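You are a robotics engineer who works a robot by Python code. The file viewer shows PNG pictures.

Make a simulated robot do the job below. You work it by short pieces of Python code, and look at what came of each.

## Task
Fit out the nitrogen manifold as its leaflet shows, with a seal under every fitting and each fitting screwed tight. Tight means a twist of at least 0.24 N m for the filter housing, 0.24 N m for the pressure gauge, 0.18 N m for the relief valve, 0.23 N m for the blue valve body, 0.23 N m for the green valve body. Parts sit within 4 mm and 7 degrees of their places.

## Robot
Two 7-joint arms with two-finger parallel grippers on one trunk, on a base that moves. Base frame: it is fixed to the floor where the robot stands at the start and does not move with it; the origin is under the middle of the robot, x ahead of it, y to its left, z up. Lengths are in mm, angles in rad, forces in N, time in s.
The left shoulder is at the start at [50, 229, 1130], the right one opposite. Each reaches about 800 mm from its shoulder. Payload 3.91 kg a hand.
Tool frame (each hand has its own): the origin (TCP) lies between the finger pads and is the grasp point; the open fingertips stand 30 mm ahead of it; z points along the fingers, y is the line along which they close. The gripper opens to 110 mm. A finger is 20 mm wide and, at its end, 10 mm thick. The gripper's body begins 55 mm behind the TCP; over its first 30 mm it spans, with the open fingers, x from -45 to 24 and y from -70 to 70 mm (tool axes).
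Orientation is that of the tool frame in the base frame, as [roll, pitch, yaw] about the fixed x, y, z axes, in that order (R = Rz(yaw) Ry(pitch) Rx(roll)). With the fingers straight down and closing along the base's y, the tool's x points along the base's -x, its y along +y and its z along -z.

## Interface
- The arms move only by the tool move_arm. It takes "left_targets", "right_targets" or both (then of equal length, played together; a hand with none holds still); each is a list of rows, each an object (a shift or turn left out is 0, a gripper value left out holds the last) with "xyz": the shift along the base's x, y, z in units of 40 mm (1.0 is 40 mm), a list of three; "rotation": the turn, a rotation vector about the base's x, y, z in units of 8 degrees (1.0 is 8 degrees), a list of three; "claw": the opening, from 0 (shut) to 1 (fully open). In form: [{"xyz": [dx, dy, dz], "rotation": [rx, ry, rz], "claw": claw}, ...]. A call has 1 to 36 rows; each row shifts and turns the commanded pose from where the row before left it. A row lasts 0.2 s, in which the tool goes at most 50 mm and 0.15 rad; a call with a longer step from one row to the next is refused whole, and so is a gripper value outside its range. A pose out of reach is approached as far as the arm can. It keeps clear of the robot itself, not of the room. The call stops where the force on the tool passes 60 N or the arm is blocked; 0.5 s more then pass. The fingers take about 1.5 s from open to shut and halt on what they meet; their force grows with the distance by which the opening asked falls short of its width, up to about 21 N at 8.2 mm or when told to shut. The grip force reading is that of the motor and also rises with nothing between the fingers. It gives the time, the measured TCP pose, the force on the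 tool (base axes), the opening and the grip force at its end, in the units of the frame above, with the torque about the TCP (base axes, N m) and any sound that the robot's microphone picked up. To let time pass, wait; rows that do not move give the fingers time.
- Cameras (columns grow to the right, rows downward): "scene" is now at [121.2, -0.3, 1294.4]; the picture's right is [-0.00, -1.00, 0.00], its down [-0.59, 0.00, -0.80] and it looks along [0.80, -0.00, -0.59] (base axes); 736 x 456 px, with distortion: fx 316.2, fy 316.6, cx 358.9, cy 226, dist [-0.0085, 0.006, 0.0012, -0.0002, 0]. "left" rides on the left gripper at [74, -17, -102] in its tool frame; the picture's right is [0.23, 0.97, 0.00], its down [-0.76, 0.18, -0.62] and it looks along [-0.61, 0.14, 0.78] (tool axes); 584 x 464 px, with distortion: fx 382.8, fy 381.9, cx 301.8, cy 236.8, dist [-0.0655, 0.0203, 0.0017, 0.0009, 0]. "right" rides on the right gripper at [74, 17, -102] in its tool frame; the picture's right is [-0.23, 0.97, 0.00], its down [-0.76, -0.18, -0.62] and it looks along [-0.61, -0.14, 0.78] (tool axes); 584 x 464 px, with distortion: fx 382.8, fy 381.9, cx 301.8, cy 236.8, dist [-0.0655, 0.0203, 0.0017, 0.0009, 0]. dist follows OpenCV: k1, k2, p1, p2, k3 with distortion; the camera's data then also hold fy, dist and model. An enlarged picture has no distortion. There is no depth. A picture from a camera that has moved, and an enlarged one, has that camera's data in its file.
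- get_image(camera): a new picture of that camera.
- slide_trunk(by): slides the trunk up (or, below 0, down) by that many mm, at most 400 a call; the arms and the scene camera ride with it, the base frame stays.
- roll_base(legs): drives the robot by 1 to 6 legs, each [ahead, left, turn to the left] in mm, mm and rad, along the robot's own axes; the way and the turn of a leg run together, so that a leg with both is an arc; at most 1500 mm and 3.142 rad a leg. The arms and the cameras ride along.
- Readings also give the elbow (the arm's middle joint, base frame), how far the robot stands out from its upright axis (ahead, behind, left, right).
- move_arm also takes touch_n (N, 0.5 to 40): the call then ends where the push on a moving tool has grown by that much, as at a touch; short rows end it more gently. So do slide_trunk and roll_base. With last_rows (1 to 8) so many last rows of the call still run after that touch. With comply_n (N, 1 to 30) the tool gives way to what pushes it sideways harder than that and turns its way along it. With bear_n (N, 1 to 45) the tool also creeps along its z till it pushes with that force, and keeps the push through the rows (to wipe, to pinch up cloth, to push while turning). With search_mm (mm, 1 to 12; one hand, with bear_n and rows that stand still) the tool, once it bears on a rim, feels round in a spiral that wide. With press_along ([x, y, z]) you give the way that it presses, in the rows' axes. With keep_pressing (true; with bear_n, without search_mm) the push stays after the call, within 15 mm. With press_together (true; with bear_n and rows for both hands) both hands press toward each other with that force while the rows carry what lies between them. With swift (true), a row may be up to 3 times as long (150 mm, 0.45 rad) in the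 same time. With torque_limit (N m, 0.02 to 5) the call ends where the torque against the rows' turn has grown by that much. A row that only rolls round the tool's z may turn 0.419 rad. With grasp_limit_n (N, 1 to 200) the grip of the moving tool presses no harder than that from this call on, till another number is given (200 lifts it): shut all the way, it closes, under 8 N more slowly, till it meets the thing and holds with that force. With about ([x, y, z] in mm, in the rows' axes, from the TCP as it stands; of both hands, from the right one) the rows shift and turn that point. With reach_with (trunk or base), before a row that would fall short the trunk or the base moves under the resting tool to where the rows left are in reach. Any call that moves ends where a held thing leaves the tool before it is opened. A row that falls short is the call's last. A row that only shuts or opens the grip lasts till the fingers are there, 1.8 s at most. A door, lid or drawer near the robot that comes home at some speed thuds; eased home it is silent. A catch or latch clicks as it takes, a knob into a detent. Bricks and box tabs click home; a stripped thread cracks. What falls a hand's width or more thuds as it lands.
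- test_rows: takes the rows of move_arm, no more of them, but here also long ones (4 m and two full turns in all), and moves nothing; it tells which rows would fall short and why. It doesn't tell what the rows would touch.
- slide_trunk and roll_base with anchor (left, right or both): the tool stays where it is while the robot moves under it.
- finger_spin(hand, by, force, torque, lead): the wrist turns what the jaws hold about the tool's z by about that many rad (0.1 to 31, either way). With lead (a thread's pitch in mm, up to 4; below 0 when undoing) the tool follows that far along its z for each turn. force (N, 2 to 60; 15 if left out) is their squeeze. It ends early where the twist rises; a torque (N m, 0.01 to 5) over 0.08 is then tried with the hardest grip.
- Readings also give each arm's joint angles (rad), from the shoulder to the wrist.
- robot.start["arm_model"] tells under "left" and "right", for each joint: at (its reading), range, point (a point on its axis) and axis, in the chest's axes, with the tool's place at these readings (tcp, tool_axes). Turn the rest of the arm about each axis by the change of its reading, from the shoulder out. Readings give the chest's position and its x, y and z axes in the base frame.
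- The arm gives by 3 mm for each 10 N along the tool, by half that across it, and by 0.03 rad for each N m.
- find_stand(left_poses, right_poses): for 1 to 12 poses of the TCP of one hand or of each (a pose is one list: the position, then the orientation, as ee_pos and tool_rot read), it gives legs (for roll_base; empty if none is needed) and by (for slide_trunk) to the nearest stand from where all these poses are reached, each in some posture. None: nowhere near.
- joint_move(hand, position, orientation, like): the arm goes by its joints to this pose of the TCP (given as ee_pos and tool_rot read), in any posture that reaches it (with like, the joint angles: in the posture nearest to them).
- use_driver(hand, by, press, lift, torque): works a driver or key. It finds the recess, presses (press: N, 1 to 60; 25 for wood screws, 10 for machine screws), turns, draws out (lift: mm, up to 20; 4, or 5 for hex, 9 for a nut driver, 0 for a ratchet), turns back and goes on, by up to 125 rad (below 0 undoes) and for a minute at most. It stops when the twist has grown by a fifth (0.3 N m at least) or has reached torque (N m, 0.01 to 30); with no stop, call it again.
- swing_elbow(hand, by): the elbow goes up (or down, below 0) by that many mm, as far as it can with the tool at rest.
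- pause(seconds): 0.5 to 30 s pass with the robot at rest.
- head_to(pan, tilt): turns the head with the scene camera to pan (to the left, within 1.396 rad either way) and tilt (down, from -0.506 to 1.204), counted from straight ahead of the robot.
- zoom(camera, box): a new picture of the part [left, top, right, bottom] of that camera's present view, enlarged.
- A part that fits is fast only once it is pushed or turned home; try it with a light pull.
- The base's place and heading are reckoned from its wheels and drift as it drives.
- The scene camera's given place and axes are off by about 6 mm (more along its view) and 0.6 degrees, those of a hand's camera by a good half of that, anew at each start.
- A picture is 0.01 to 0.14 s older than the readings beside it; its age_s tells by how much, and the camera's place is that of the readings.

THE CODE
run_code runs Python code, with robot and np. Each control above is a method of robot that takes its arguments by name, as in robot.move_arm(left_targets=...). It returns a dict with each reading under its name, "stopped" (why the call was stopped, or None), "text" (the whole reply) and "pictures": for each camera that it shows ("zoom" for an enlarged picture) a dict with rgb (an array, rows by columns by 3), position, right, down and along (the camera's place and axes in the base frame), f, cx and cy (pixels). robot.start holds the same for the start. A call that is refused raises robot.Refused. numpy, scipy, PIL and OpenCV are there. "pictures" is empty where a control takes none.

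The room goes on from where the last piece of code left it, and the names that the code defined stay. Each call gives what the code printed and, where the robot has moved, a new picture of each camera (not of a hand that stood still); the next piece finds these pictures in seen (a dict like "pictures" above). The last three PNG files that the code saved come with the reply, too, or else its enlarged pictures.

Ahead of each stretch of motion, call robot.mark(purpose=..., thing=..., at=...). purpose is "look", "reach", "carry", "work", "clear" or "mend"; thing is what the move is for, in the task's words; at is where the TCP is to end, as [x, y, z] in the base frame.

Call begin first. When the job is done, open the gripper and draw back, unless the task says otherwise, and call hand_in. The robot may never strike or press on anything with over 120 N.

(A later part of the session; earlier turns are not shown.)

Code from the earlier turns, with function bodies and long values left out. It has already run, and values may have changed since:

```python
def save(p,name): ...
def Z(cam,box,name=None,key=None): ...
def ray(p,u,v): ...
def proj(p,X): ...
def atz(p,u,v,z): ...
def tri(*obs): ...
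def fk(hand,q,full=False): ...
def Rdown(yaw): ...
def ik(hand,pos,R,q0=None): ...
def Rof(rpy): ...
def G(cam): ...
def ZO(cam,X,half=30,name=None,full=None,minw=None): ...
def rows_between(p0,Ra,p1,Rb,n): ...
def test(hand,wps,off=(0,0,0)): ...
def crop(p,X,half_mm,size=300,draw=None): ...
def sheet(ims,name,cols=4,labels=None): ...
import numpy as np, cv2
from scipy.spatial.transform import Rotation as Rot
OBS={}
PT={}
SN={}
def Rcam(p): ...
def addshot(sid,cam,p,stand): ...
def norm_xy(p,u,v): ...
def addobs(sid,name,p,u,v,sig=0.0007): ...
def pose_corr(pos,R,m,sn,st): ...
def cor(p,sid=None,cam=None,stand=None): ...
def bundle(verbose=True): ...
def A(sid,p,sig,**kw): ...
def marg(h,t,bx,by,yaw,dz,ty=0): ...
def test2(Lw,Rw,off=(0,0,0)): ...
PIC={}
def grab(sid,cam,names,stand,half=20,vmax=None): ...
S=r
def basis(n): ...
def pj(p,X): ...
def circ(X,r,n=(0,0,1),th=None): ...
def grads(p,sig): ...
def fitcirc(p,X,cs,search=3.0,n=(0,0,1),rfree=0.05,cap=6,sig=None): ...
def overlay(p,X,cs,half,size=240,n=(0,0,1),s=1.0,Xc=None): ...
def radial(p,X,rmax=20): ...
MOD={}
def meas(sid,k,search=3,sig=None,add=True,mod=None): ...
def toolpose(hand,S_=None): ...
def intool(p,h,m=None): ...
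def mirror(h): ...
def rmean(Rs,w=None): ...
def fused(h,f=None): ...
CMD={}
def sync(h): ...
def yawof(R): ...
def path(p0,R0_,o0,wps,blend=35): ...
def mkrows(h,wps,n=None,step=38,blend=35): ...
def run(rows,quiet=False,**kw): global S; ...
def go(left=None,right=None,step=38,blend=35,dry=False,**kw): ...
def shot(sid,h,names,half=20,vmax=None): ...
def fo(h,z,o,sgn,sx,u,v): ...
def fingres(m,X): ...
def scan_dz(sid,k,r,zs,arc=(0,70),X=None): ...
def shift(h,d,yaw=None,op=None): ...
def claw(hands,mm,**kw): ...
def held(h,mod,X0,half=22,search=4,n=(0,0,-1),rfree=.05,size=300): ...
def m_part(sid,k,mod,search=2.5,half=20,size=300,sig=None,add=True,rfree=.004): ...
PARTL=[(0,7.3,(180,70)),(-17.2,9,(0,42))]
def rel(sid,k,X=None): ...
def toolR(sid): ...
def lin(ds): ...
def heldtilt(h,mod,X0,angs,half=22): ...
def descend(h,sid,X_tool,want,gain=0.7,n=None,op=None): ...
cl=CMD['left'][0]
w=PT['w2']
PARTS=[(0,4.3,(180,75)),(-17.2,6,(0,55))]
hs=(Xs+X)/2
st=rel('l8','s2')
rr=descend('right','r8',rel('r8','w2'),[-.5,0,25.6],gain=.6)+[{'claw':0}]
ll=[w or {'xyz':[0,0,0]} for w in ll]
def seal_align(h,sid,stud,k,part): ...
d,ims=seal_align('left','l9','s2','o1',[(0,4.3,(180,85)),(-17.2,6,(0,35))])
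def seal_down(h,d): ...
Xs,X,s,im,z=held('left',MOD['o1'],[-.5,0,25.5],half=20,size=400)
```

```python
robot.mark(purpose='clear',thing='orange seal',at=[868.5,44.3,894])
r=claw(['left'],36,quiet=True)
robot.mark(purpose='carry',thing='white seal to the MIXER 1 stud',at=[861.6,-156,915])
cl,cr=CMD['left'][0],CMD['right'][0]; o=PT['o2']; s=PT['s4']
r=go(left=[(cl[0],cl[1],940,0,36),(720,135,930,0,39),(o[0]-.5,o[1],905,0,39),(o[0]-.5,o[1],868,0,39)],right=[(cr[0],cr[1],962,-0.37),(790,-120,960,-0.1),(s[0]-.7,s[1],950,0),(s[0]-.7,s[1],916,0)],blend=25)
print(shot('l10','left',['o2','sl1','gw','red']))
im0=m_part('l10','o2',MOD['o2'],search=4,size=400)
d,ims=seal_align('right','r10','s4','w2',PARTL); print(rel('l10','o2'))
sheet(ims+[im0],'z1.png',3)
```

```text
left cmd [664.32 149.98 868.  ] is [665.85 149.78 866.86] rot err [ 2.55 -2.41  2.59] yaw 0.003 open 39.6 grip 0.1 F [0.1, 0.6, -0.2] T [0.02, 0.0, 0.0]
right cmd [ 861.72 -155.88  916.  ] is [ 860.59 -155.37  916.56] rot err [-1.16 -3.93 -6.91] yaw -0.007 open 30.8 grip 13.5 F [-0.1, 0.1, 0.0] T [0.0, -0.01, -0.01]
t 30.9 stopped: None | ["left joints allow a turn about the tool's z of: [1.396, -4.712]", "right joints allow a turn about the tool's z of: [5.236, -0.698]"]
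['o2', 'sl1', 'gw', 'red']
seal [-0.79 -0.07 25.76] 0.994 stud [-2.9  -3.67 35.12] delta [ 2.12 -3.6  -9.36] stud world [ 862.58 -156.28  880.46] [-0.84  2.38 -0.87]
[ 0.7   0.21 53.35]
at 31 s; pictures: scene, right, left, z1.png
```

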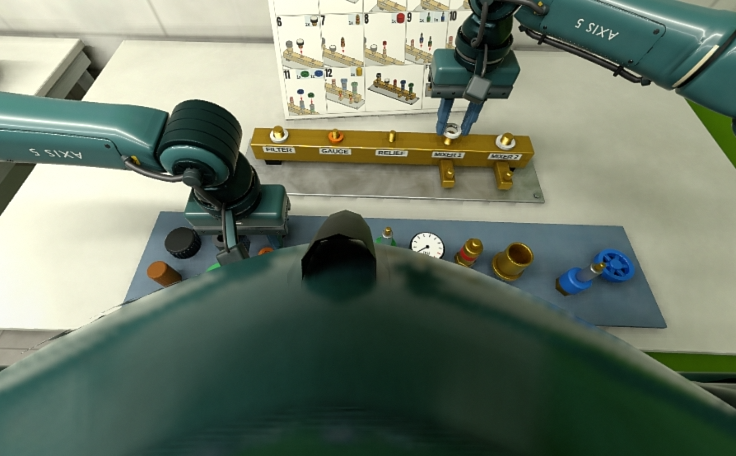

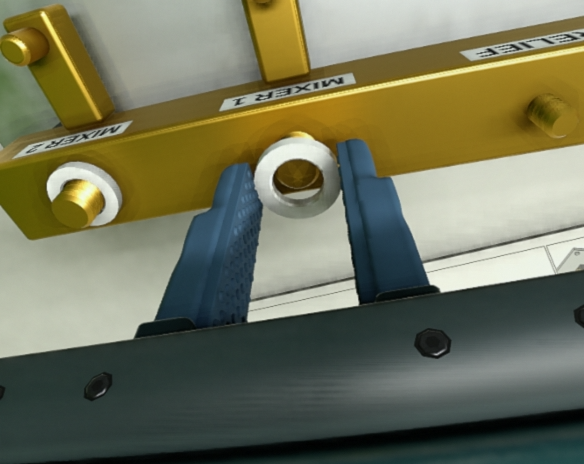

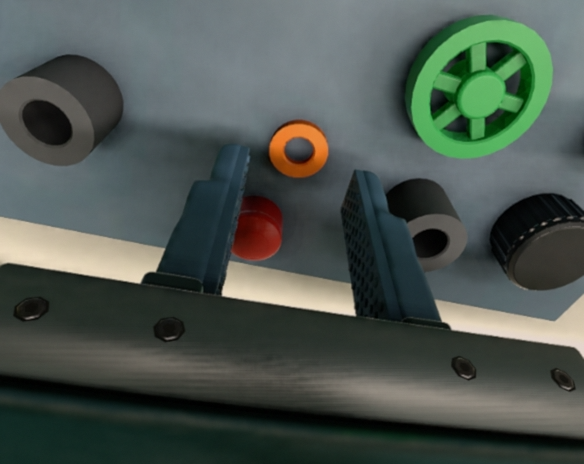

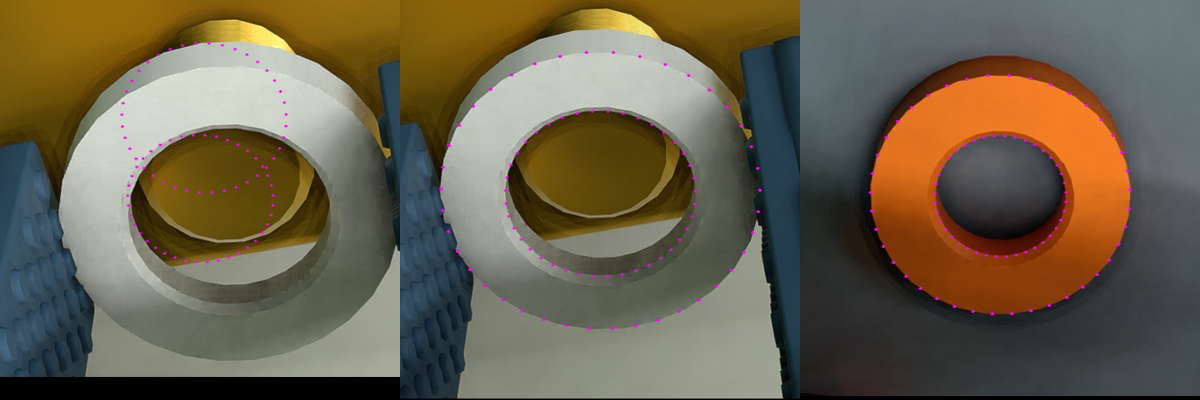

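```python
OBS.pop(('r10','s4')); SN['r10'][:]=0; bundle(False)
robot.mark(purpose='reach',thing='orange seal',at=[664.5,150,839])
ll=descend('left','l10',rel('l10','o2'),[-.5,0,25.6],gain=.3); ll[-1]['xyz'][2]-=0.6/40
r=run({'left':ll+[{'claw':0}]},grasp_limit_n=15)
def seal_align(h,sid,stud,k,part,search=1.2):
    shot(sid,h,[stud]); ims=[m_part(sid,stud,part,search=search,size=400)]; bundle(False)
    Xs,X,s,im,z=held(h,MOD[k],[-.5,0,25.5],half=20,size=400); hs=(Xs+X)/2; st=rel(sid,stud); d=toolR(sid)@(st-hs)
    print('seal',hs,round(s,3),'stud',st,'delta',d,'stud world',PT[stud],SN[sid][:3]); return d,ims+[im]
d,ims=seal_align('right','r11','s4','w2',PARTL)
Xs,X,s,im,z=held('left',MOD['o2'],[0,0,25.5],half=20,size=400); print(Xs,X,s); sheet(ims+[im],'z1.png',3)
```

```text
left cmd [663.98 150.07 839.6 ] is [664.85 149.82 840.58] rot err [ 2.53 -0.28  1.23] yaw 0.001 open 24.3 grip 10.2 F [0.1, 0.5, 0.5] T [0.0, 0.01, 0.01]
t 32.5 stopped: None | ["left joints allow a turn about the tool's z of: [1.396, -4.712]"]
seal [-0.83 -0.1  25.81] 0.993 stud [-1.42 -0.94 36.12] delta [  0.63  -0.85 -10.31] stud world [ 862.39 -155.91  880.3 ] [0.09 0.21 0.02]
[-4.37 -0.06 27.94] [-1.99 -0.53 24.05] 0.9699594588620271
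at 33 s; pictures: scene, left, z1.png
```

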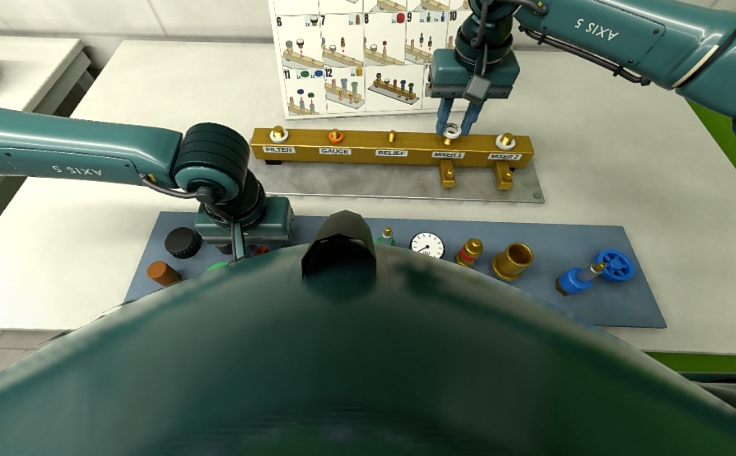

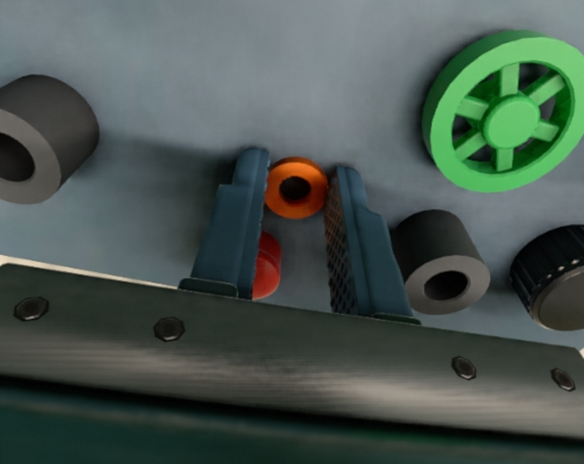

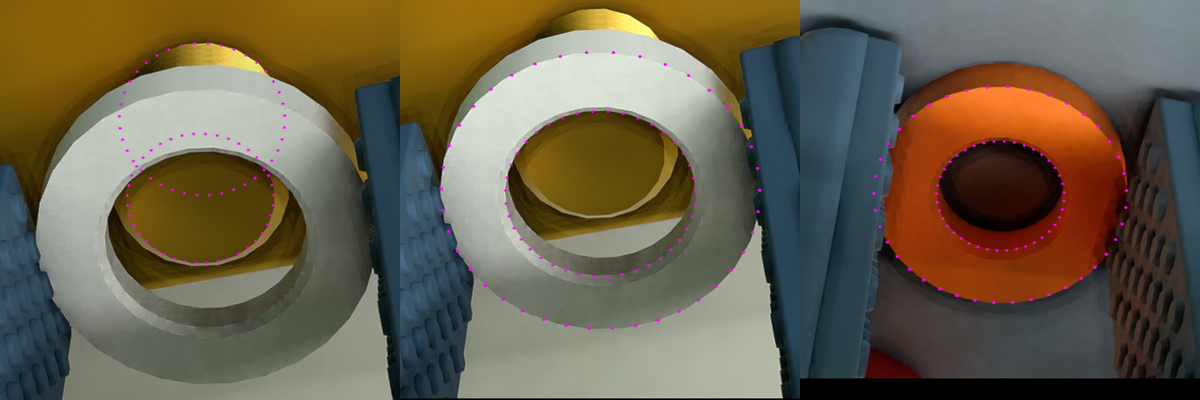

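```python
f,_=G('left'); ft=intool(f,'left'); z=intool(ZO('left',np.array([-2,0,27.]),18,full=ft),'left')
def fitring(z,X0,mod,angs,search=1.5):
    out=[]
    for a in angs:
        n=np.array([-np.sin(a),0,-np.cos(a)]); X,s,sc=fitcirc(z,X0,mod,search,n=n,rfree=.05); out.append((sc,a,z['position']+(X-z['position'])/s,n,s))
    return max(out,key=lambda b:b[0])
mod=[(0,12.95,(0,60)),(0,12.95,(180,60)),(-5,12.95,(0,50)),(-0.6,6.6,'near'),(0,7.3,'far')]
sc,a,X,n,s=fitring(z,np.array([-3.5,0,27.]),mod,np.radians(np.arange(-10,16,2.)))
print(np.degrees(a),X,s,sc); sheet([overlay(z,X,mod,18,600,n=n)],'z1.png',1)
```

```text
0.0 [-3.97 -0.12 27.21] 0.9971293990331571 1.5418642931498914
at 33 s; pictures: z1.png
```

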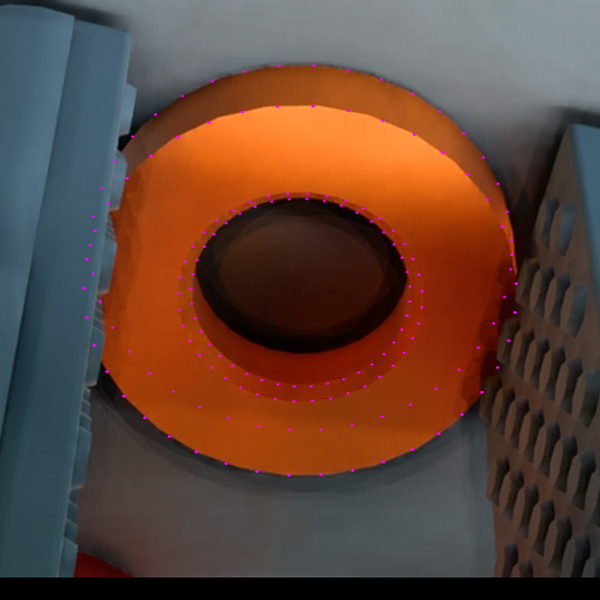

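```python
robot.mark(purpose='carry',thing='white seal onto the MIXER 1 stud',at=[861.8,-156.3,894])
r=seal_down('right',d*[.4,.7,1])
Xs,X,s,im,z=held('right',MOD['w2'],[-.5,0,25.5],half=20,size=400); print(Xs)
f,_=G('left'); ft=intool(f,'left'); z=intool(ZO('left',np.array([-2,0,27.]),18,full=ft),'left')
ORING=mod
sc,a,X,n,s=fitring(z,np.array([-4,0,27.]),ORING,np.radians(np.arange(-4,6,2.))); print(np.degrees(a),X,s,sc,S['left_opening'],S['left_gripper_force'])
sheet([im,overlay(z,X,ORING,18,400,n=n)],'z1.png',2)
```

```text
right cmd [ 861.92 -156.36  893.99] is [ 860.68 -155.81  894.82] rot err [ 0.4  -4.78 -7.67] yaw -0.008 open 30.8 grip 13.2 F [0.8, -0.3, 0.1] T [0.01, -0.02, 0.0]
t 33.9 stopped: None | ["right joints allow a turn about the tool's z of: [5.411, -0.698]"]
[-0.85 -0.11 25.77]
0.0 [-4.   -0.03 27.27] 0.9986359754985518 1.506467240710716 24.3 12.6
at 34 s; pictures: scene, right, z1.png
```

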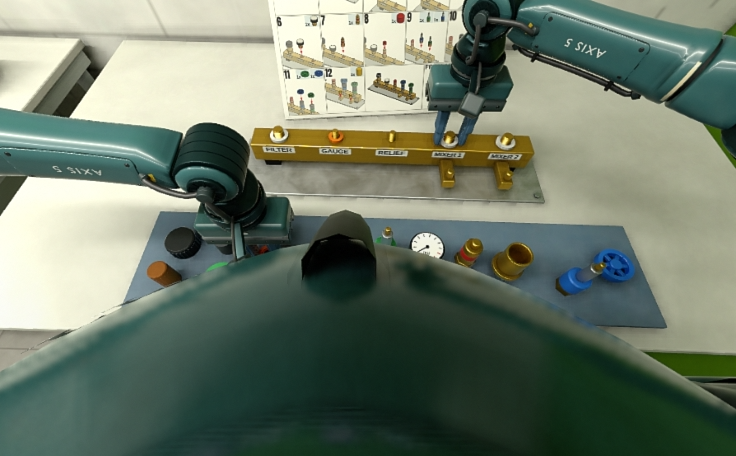

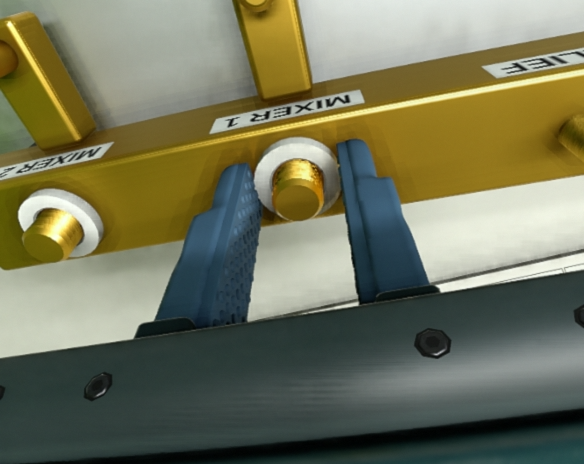

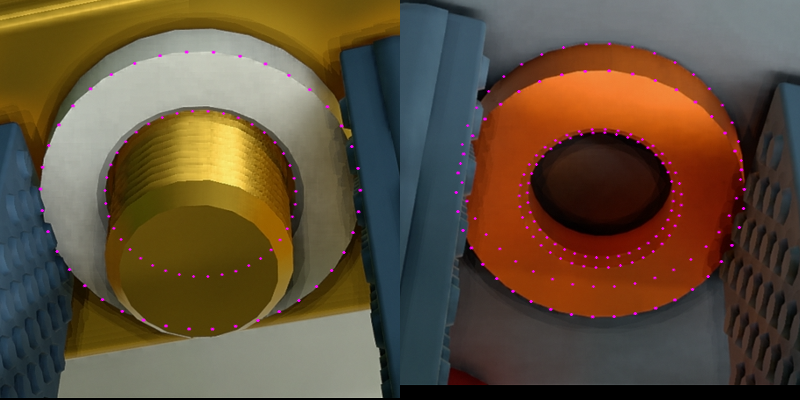

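```python
MOD['hous']=[(-0.8,19.5,'far'),(-0.8,15.5,'near')]
ims=[]
for sid in ('r3','s1','s2','s0b'):
    p=cor(PIC[sid,'hous'],sid); X=PT['hous']
    ims.append(overlay(p,X,[(0,19.5),(0,15.5),(-40,25),(-61,19)],48,500,Xc=X-[0,0,22]))
sheet(ims,'z1.png',2); print(PT['hous'])
```

```text
[ 640.79 -223.18  868.91]
at 34 s; pictures: z1.png
```

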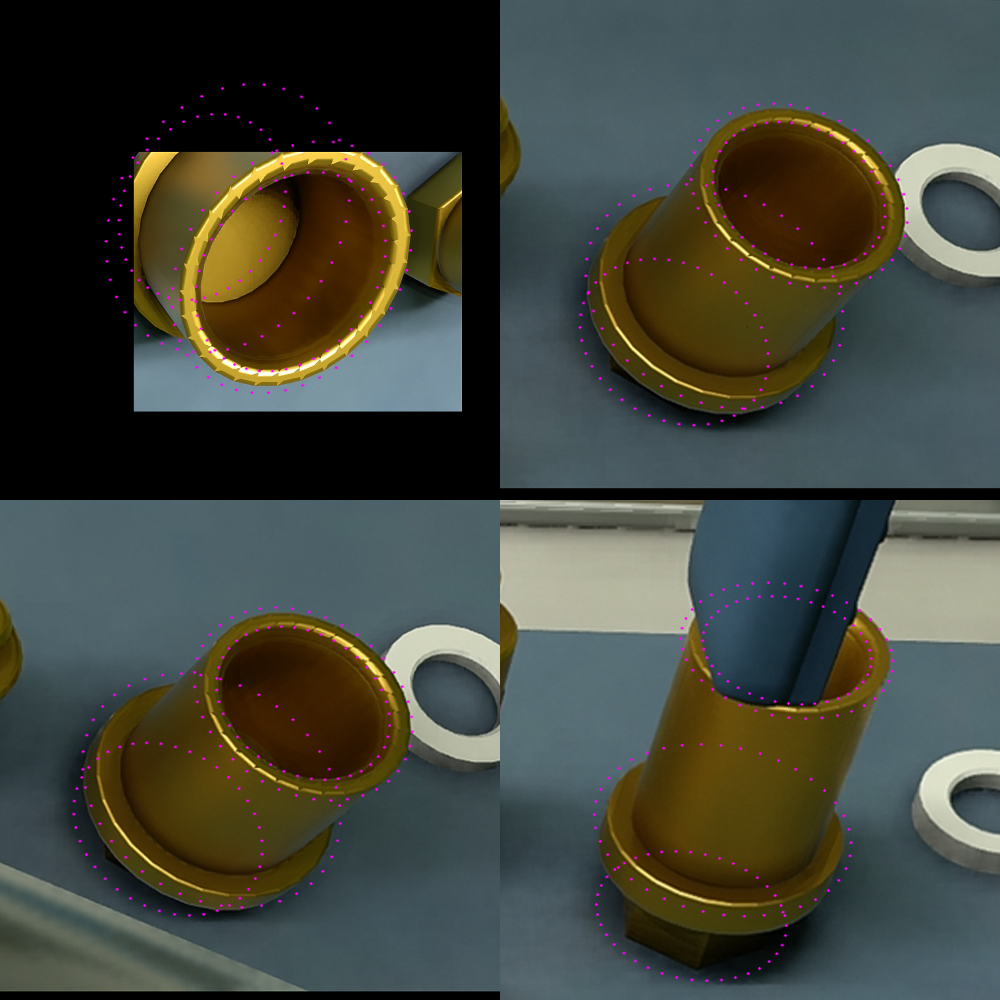

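```python
MOD['hous']=[(-1.0,18.5,'far'),(-1.0,15.0,'near')]
robot.mark(purpose='clear',thing='white seal',at=[862,-156,894])
r=claw(['right'],41,quiet=True)
robot.mark(purpose='carry',thing='orange seal to the RELIEF stud',at=[862,-56,916])
cl,cr=CMD['left'][0],CMD['right'][0]; o=PT['hous']; s=PT['s3']
r=go(left=[(cl[0],cl[1],900,0),(790,20,950,0),(s[0]-4.2,s[1]+.3,950,0),(s[0]-4.2,s[1]+.3,917,0)],right=[(cr[0],cr[1],945,0,41),(720,-215,950,0.25,52),(o[0],o[1],945,0.35,52),(o[0],o[1],912,0.35,52)],blend=25)
print(shot('r12','right',['hous','rel','bv','bw'],half=26))
im0=m_part('r12','hous',MOD['hous'],search=3,size=500,half=26,rfree=.02); bundle(False); print(PT['hous'],rel('r12','hous'))
sheet([im0],'z1.png',1)
```

```text
left cmd [861.73 -55.7  917.  ] is [862.2  -53.68 918.36] rot err [ 2.5  -1.11  1.13] yaw 0.001 open 24.3 grip 12.6 F [0.4, -0.6, 0.6] T [0.0, -0.04, -0.01]
right cmd [ 640.79 -223.18  912.  ] is [ 638.93 -222.98  911.17] rot err [-5.65 -3.79 -7.03] yaw 0.343 open 51.8 grip 0.1 F [0.6, -0.4, 0.0] T [0.01, -0.01, 0.0]
t 37.3 stopped: None | ["left joints allow a turn about the tool's z of: [0.873, -4.887]", "right joints allow a turn about the tool's z of: [5.236, -0.698]"]
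['hous', 'rel']
[ 639.8  -223.16  869.49] [-0.57 -0.23 41.74]
at 37 s; pictures: scene, right, left, z1.png
```

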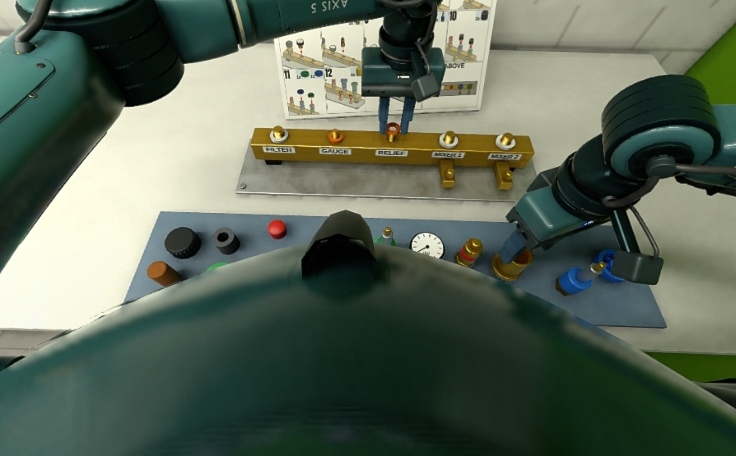

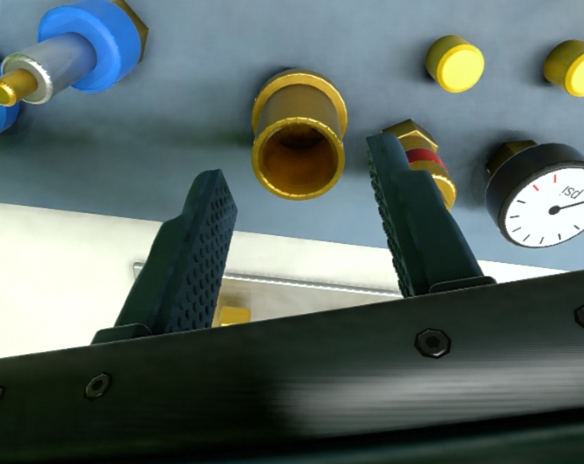

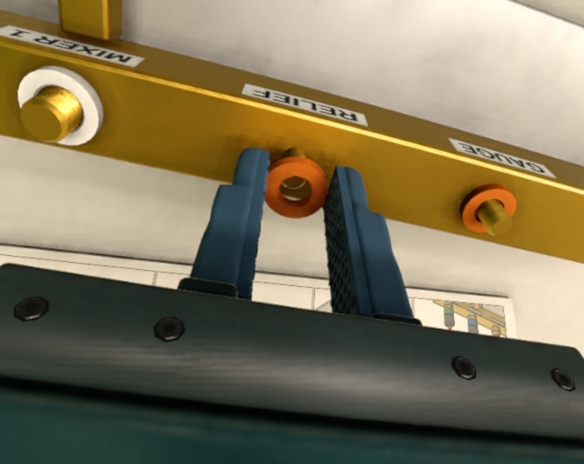

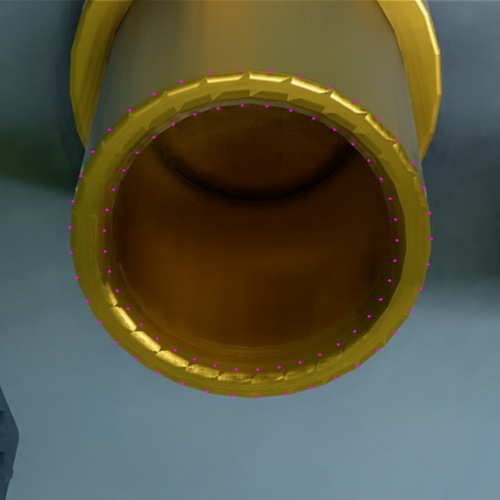

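```python
def fixrot(h,mrad): CMD[h]=(CMD[h][0],Rot.from_rotvec(np.array(mrad)/1000).as_matrix()@CMD[h][1])
fixrot('right',(-3.5,-3,-4.5)); fixrot('left',(2.5,-1,0.5))
def goto_rows(h,p,R=None,n=3):
    p0,Ra=CMD[h]; R=Ra if R is None else R; w=np.minimum(np.minimum(np.arange(1,n+1)+.3,np.arange(n,0,-1)-.3),2.2); w=w/w.sum()
    wl=np.zeros(n); wl[:max(1,n//2)]=1; wl/=wl.sum(); d=np.array(p)-p0; rv=Rot.from_matrix(R@Ra.T).as_rotvec()/np.radians(8)
    return [{'xyz':[d[0]*a/40,d[1]*a/40,d[2]*b/40],'rotation':(rv*a).tolist()} for a,b in zip(wl,w)]
robot.mark(purpose='reach',thing='filter housing',at=[640,-223,869])
o=PT['hous']
r=run({'right':goto_rows('right',[o[0]+.8,o[1]-.1,869.5],Rdown(.35),4)+[{'claw':0}]},grasp_limit_n=200)
shot('l13','left',['s3']); ims=[m_part('l13','s3',[(0,4.3,(180,85)),(-17.2,6,(0,35))],search=1.5,size=400)]; bundle(False)
f,_=G('left'); ft=intool(f,'left'); z=intool(ZO('left',np.array([-2,0,27.]),18,full=ft),'left')
sc,a,X,n,s=fitring(z,np.array([-4,0,27.3]),ORING,np.radians(np.arange(-4,6,2.))); print(np.degrees(a),X,s,sc); ims.append(overlay(z,X,ORING,18,400,n=n))
st=rel('l13','s3'); d=toolR('l13')@(st-X); print(st,d)
Xs,X,s,im,z=held('right',MOD['hous'],[0,0,0],half=26,size=400,rfree=.02); print(Xs,X,s); sheet(ims+[im],'z1.png',3)
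```

```text
right cmd [ 640.6  -223.26  869.5 ] is [ 640.66 -223.79  869.78] rot err [ 4.16 -4.23  1.81] yaw 0.352 open 36.8 grip 21.2 F [-0.7, 0.7, -0.7] T [-0.03, -0.02, 0.0]
t 39.6 stopped: None | ["right joints allow a turn about the tool's z of: [5.236, -0.698]"]
0.0 [-4.05 -0.03 27.41] 0.9992711653806507 1.3164116731168407
[-4.31 -1.06 37.08] [ 0.27 -1.02 -9.67]
[ 0.7   0.06 -1.47] [-0.23 -0.18 -0.21] 1.0134829663219205
at 40 s; pictures: scene, right, z1.png
```

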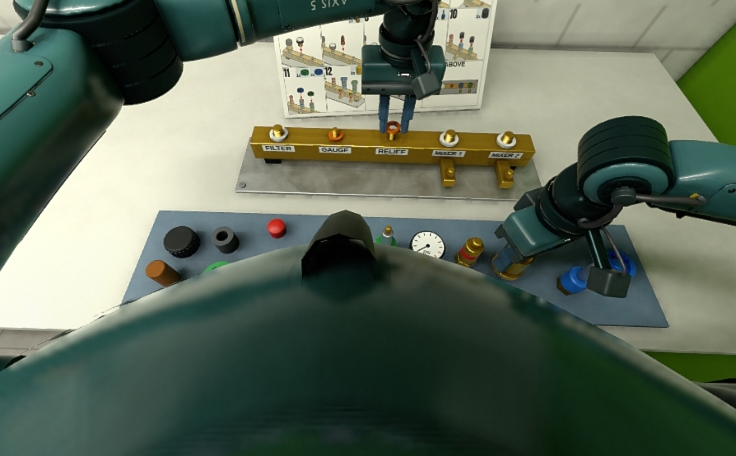

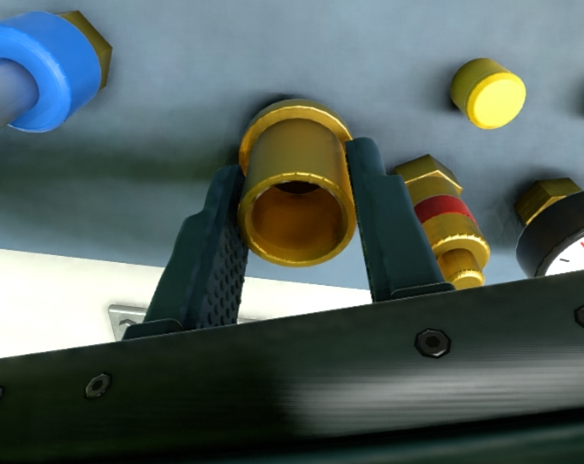

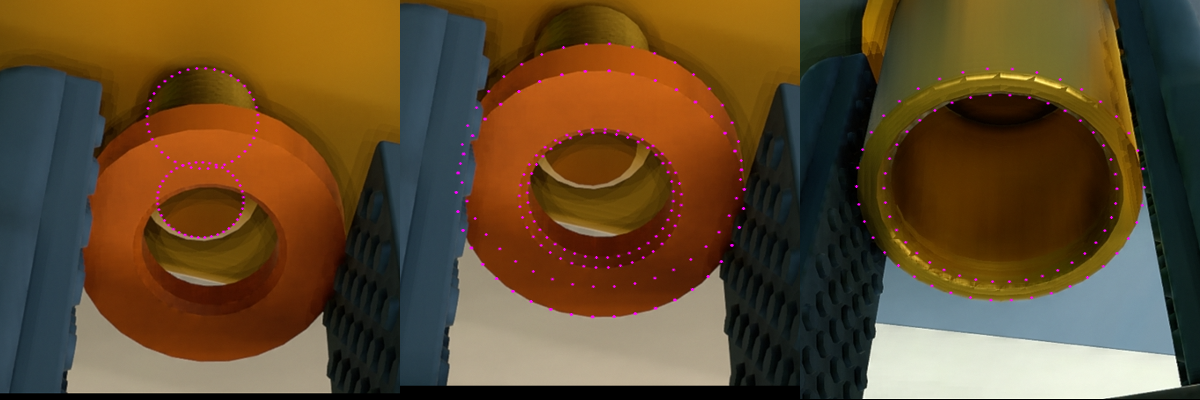

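```python
def fixcmd(h,p_start,rows,Rkeep):
    """after a stop: the command lies on the rows' line as far as the tool got"""
    pts=np.vstack([p_start,p_start+np.cumsum([np.array(w.get('xyz',[0,0,0]))*40 for w in rows],0)]); pf=fused(h)[0]; best=None
    for a,b in zip(pts[:-1],pts[1:]):
        L=(b-a)@(b-a); t=np.clip((pf-a)@(b-a)/L,0,1) if L>0 else 0; q=a+t*(b-a)
        if best is None or np.linalg.norm(q-pf)<np.linalg.norm(best-pf): best=q
    CMD[h]=(best,Rkeep)
def guarded(h,rows,**kw):
    p0,Ra=CMD[h]; r=run({h:rows},**kw)
    if r['stopped']: fixcmd(h,p0,rows,Ra)
    return r
robot.mark(purpose='carry',thing='orange seal onto the RELIEF stud',at=[862,-56.5,896])
dz=d[2]-12.2+0.5
r=guarded('left',lin([(d[0]*.8,d[1]*.8,-1.5)]+[(0,0,(dz+1.5)/4)]*4),touch_n=5)
Xs,X,s,im,z=held('left',MOD['o1'],[-4,0,27.3],half=20,size=400,search=1); print(Xs); sheet([im],'z1.png',1)
```

```text
left cmd [861.94 -56.51 895.63] is [862.48 -56.66 910.37] rot err [-0.13  1.12  1.39] yaw 0.002 open 24.0 grip 12.0 F [0.4, -0.1, 0.7] T [-0.01, 0.03, -0.02]
t 41.0 stopped: stopped in row 4 (left hand): the force on the tool changed by as much as was asked; the commanded pose now lies on the row's line, as far along as the tool got | ["left joints allow a turn about the tool's z of: [0.873, -5.061]", "stopped in row 4 (left hand): the force on the tool changed by as much as was asked; the commanded pose now lies on the row's line, as far along as the tool got"]
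[-5.99  0.43 31.14]
at 41 s; pictures: scene, left, z1.png
```

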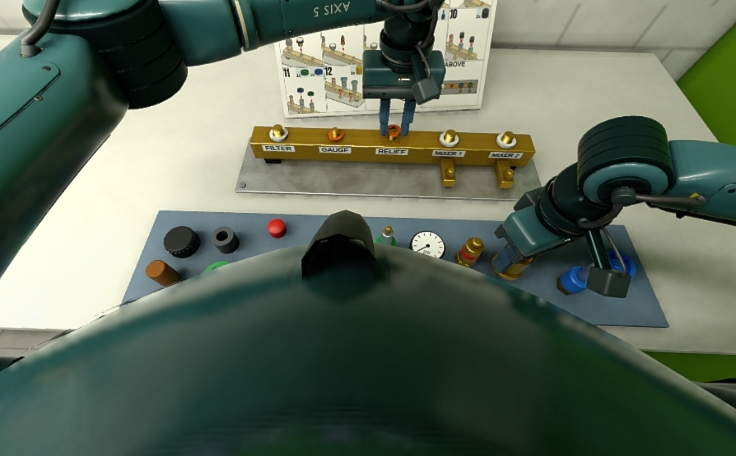

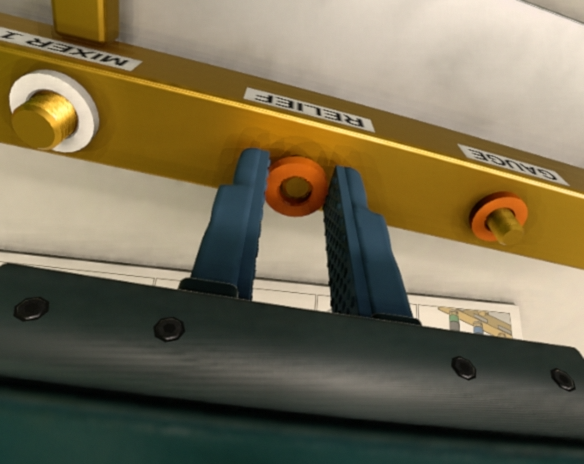

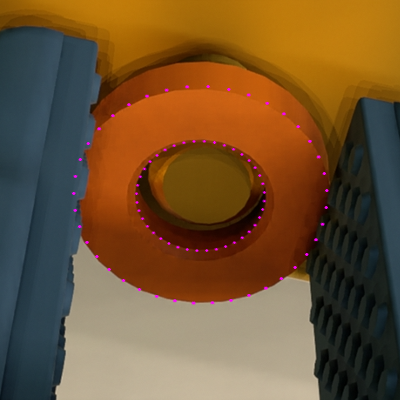

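```python
shot('l14','left',['s3','s2','s4']); ims=[m_part('l14','s3',[(0,4.3)],search=1.5,size=500,half=16),m_part('l14','s2',MOD['s2'],size=500,half=16)]; bundle(False)
f,_=G('left'); ft=intool(f,'left'); z=intool(ZO('left',np.array([-2,0,27.]),18,full=ft),'left')
sc,a,X,n,s=fitring(z,np.array([-4,0,27.3]),ORING,np.radians(np.arange(-4,14,2.))); print(np.degrees(a),X,s,sc); ims.append(overlay(z,X,ORING,16,500,n=n))
st=rel('l14','s3'); d=toolR('l14')@(st-(X-n*2.5)); print(st,d,CMD['left'][0],SN['l14']); sheet(ims,'z1.png',3)
```

```text
4.0 [-3.63 -0.05 26.93] 1.0034919736105128 1.2279996041597916
[-3.61  0.64 29.92] [ 0.16  0.69 -0.5 ] [861.94 -56.51 910.37] [ 0.02  0.07 -0.01  0.   -0.   -0.  ]
at 41 s; pictures: z1.png
```

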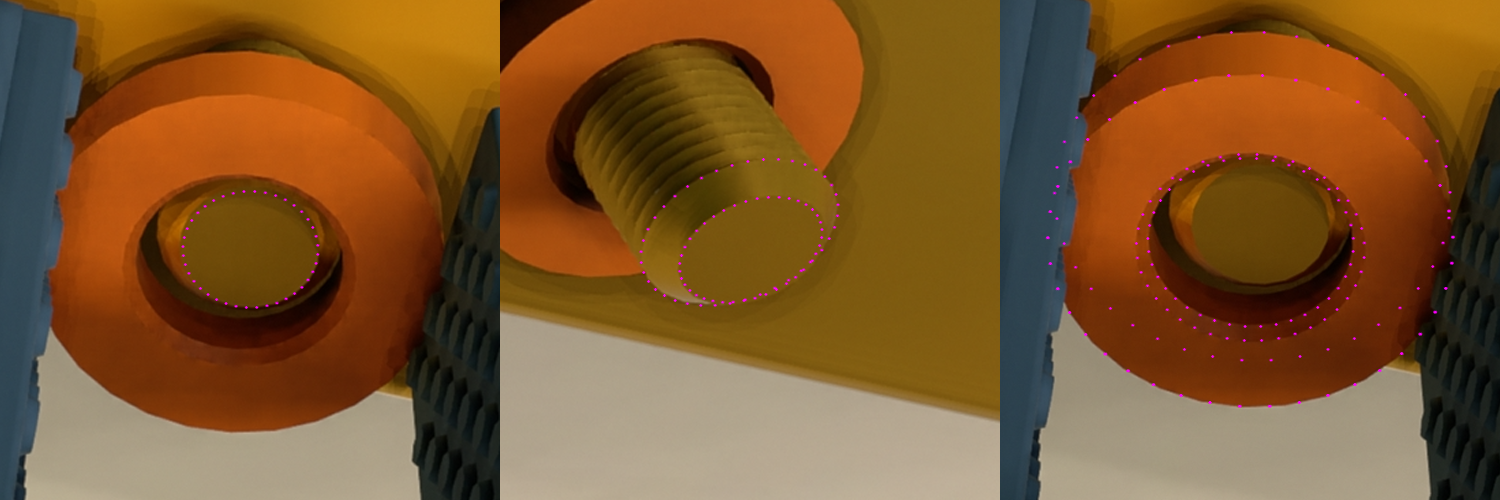

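```python
robot.mark(purpose='carry',thing='orange seal onto the RELIEF stud',at=[862,-56,896])
r=guarded('left',lin([(0.1,0.6,-.8),(0,0,-3)]+[(0,0,-3.6)]*3),touch_n=6)
Xs,X,s,im,z=held('left',MOD['o1'],[-4,0,27.3],half=20,size=400,search=1); print(Xs); sheet([im],'z1.png',1)
```

```text
left cmd [862.04 -55.91 895.77] is [862.19 -55.42 895.3 ] rot err [1.44 1.84 1.55] yaw 0.002 open 24.0 grip 12.2 F [-0.5, -0.3, -0.6] T [-0.02, -0.03, 0.0]
t 42.3 stopped: None | ["left joints allow a turn about the tool's z of: [0.873, -5.061]"]
[-4.19  0.44 28.3 ]
at 42 s; pictures: scene, left, z1.png
```

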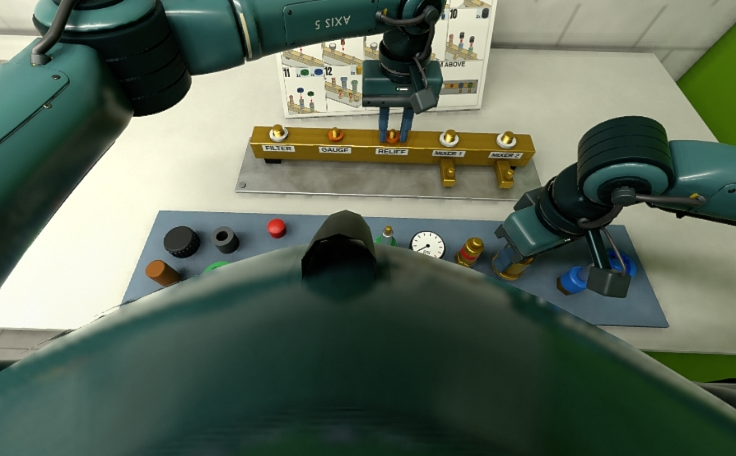

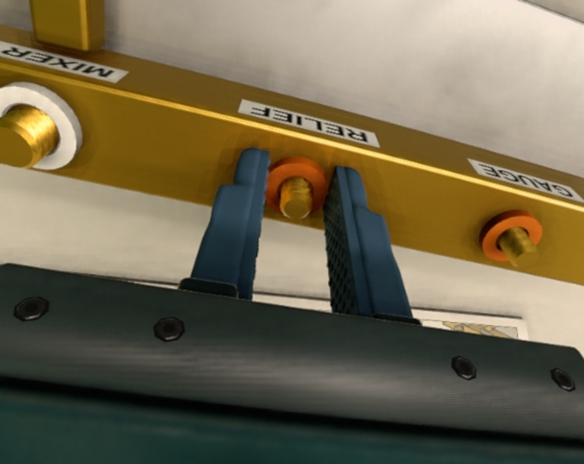

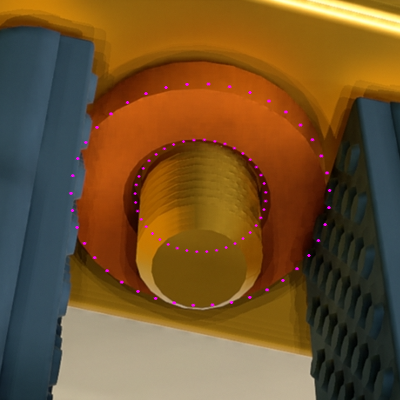

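```python
robot.mark(purpose='clear',thing='orange seal',at=[862,-56,896])
r=claw(['left'],35,quiet=True)
robot.mark(purpose='carry',thing='filter housing to the FILTER stud',at=[873,143.8,947])
cl,cr=CMD['left'][0],CMD['right'][0]; o=PT['el']; s=PT['s1']
r=go(left=[(cl[0],cl[1],945,0,35),(760,200,950,0,40),(680,o[1],925,0,42),(640,o[1],898,0,42)],right=[(cr[0],cr[1],945,.35),(740,-150,975,.35),(s[0],s[1],980,.35),(s[0],s[1],947,.35)],blend=25)
print(shot('r15','right',['s1','s2'],half=30),shot('l15','left',['el','cap','gw','sl1']))
ims=[]
p=cor(PIC['r15','s1'],'r15'); ims.append(overlay(p,PT['s1'],[(-12.2,16),(-17.2,16)],36,500))
fs=cor(G('scene')[0],cam='scene'); p=cor(ZO('scene',PT['s1']+[0,0,15],30,full=fs)); ims.append(overlay(p,PT['s1'],[(0,7.3),(-12.2,16)],40,500,Xc=PT['s1']+[0,0,15]))
sheet(ims,'z1.png',2)
```

```text
left cmd [640.   287.09 898.  ] is [640.21 286.07 899.08] rot err [-1.18  0.35  2.14] yaw 0.002 open 42.1 grip 0.0 F [0.0, -0.1, -0.4] T [0.01, 0.04, -0.01]
right cmd [873.15 143.75 947.  ] is [873.91 145.58 946.38] rot err [ 3.65 -4.25  1.81] yaw 0.352 open 36.8 grip 21.1 F [0.4, 0.4, -2.5] T [-0.01, -0.04, -0.03]
t 47.1 stopped: None | ["left joints allow a turn about the tool's z of: [0.873, -5.061]", "right joints allow a turn about the tool's z of: [5.585, -0.349]"]
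['s1', 's2'] ['el', 'cap', 'gw', 'sl1']
at 47 s; pictures: scene, right, left, z1.png
```

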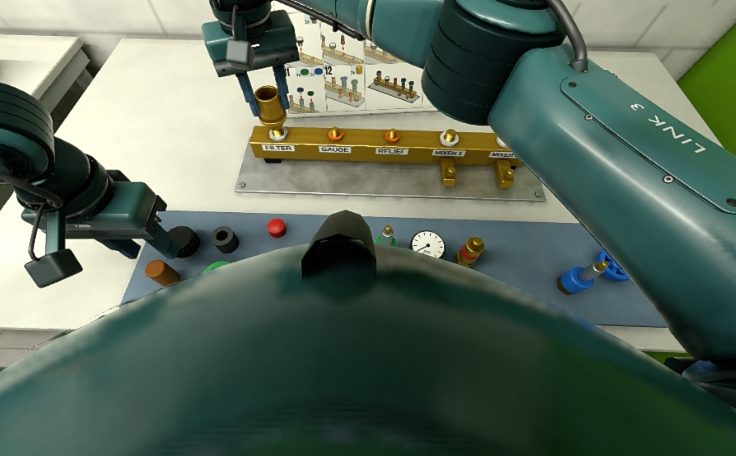

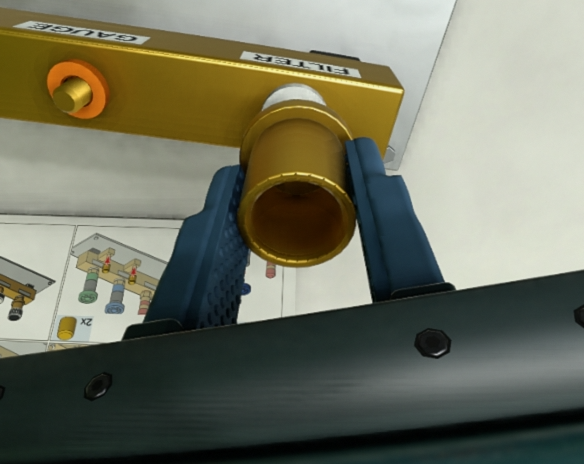

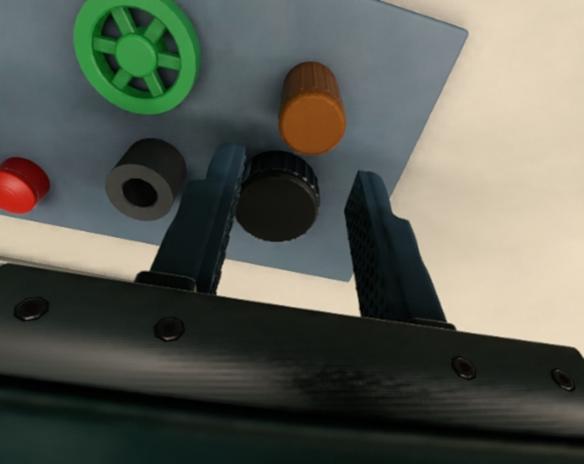

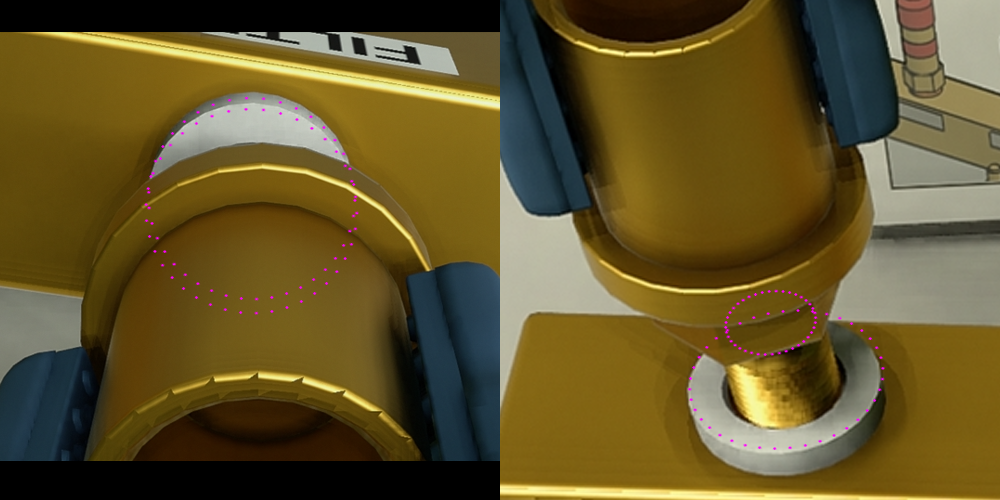

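```python
ims=[m_part('r15','s2',MOD['s2'],search=2,size=400,half=16)]; bundle(False)
p=cor(PIC['r15','s1'],'r15'); m=[(-12.2,16,(0,55)),(-17.2,16,(0,45))]
X,s,sc=fitcirc(p,PT['s1'],m,1.5,rfree=.002); X=atz(p,*pj(p,X),PT['s1'][2]); ims.append(overlay(p,X,m,30,400))
print('seal centre world',X,'stud',PT['s1'],'in tool',rel('r15','s1',X),rel('r15','s1',PT['s1']),SN['r15'])
f,_=G('right'); ft=intool(f,'right'); z=intool(ZO('right',np.array([0,0,20.]),34,full=ft),'right')
best=[]
for dzf in np.arange(34,41,.5):
    m=[(0,19,(0,60)),(-.3,24,(0,60))]; X,s,sc=fitcirc(z,[0,0,dzf],m,1.0,n=(0,0,-1),rfree=.002); best.append((round(sc,2),dzf,atz(z,*pj(z,X),dzf)))
print(best[::2])
ims.append(overlay(z,[0,0,0.],[(-1,18.8),(-37,19),(-37,24),(-43,24)],40,400,n=(0,0,-1),Xc=[0,0,20])); sheet(ims,'z1.png',3)
```

```text
seal centre world [872.51 143.59 880.42] stud [873.13 143.74 880.42] in tool [ 2.51 -1.44 66.02] [ 1.88 -1.51 66.02] [ 0.15 -0.01  0.07 -0.   -0.    0.  ]
[(np.float64(1.08), np.float64(34.0), array([ 0.46,  0.17, 34.  ])), (np.float64(1.1), np.float64(35.0), array([ 0.06,  0.02, 35.  ])), (np.float64(1.11), np.float64(36.0), array([-0.31, -0.09, 36.  ])), (np.float64(1.12), np.float64(37.0), array([-0.68, -0.11, 37.  ])), (np.float64(1.09), np.float64(38.0), array([-0.57,  0.01, 38.  ])), (np.float64(1.12), np.float64(39.0), array([-0.98, -0.32, 39.  ])), (np.float64(1.15), np.float64(40.0), array([-1.35, -0.38, 40.  ]))]
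at 47 s; pictures: z1.png
```

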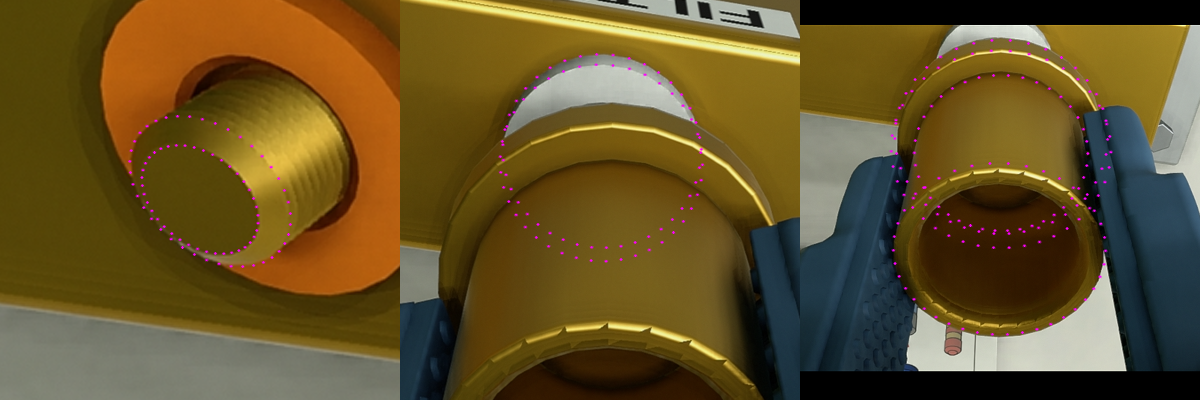

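```python
robot.mark(purpose='carry',thing='filter housing onto the FILTER stud',at=[872.5,143.2,943])
r=run({'right':lin([(-.7,-.7,-1.5),(0,0,-1),(0,0,-.5)])})
def seal_under(h,sid,stud,nb,rs,arcs=(50,40),half=30):
    shot(sid,h,[stud]+nb,half=half); ims=[m_part(sid,k,MOD[k],search=2,size=400,half=16) for k in nb if (sid,k) in PIC]; bundle(False)
    p=cor(PIC[sid,stud],sid); m=[(-12.2,rs,(0,arcs[0])),(-17.2,rs,(0,arcs[1]))]
    X,s,sc=fitcirc(p,PT[stud],m,1.2,rfree=.002); X=atz(p,*pj(p,X),PT[stud][2]); ims.append(overlay(p,X,m,30,400))
    a,b=rel(sid,stud,X),rel(sid,stud,PT[stud]); print('seal in tool',a,'stud in tool',b,'SN',SN[sid][:3]); return a,b,ims
a,b,ims=seal_under('right','r16','s1',['s2'],16); sheet(ims,'z1.png',2)
```

```text
right cmd [872.45 143.05 944.  ] is [873.42 144.56 943.19] rot err [ 4.62 -4.54  2.56] yaw 0.353 open 36.8 grip 21.1 F [-0.2, -0.4, -2.1] T [-0.02, 0.0, 0.03]
t 48.0 stopped: None | ["right joints allow a turn about the tool's z of: [5.585, -0.349]"]
seal in tool [ 0.75  0.57 63.29] stud in tool [ 0.29  0.08 63.29] SN [-0.2  -0.79  0.38]
at 48 s; pictures: scene, right, z1.png
```

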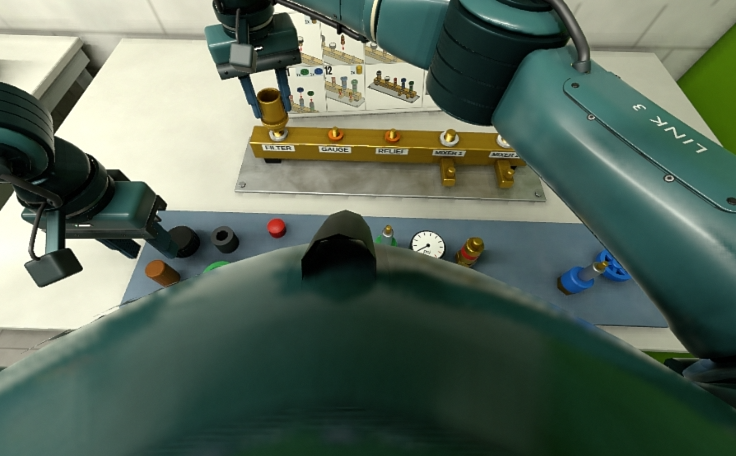

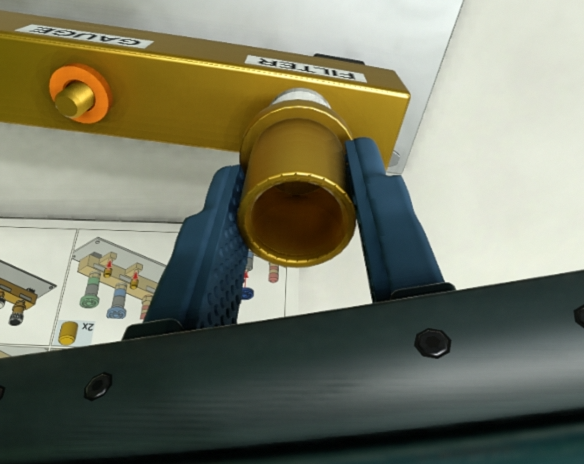

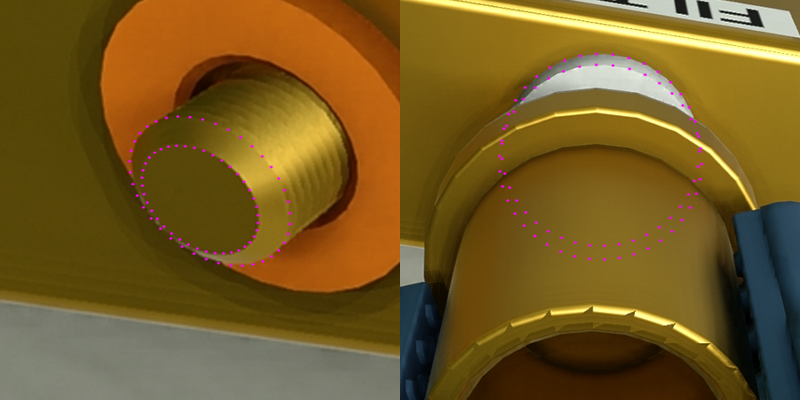

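```python
robot.mark(purpose='carry',thing='filter housing onto the FILTER stud',at=[872.3,143,932])
r=guarded('right',lin([(-.25,0,-2.5)]+[(0,0,-2.5)]*5),touch_n=6)
def side(k,dz=15,half=40,size=500,mod=None):
    fs=cor(G('scene')[0],cam='scene'); X=PT[k]+[0,0,dz]; p=cor(ZO('scene',X,half*.9,full=fs)); return overlay(p,PT[k],mod or [],half,size,Xc=X)
sheet([side('s1',10,35)],'z1.png',1)
```

```text
right cmd [872.2  143.05 929.  ] is [871.87 143.58 933.22] rot err [  4.3  -10.46   3.56] yaw 0.354 open 36.8 grip 20.9 F [4.9, 4.4, -2.2] T [-0.13, -0.01, -0.02]
t 49.8 stopped: stopped in row 6 (right hand): the force on the tool changed by as much as was asked; the commanded pose now lies on the row's line, as far along as the tool got | ["right joints allow a turn about the tool's z of: [5.585, -0.524]", "stopped in row 6 (right hand): the force on the tool changed by as much as was asked; the commanded pose now lies on the row's line, as far along as the tool got"]
at 50 s; pictures: scene, right, z1.png
```

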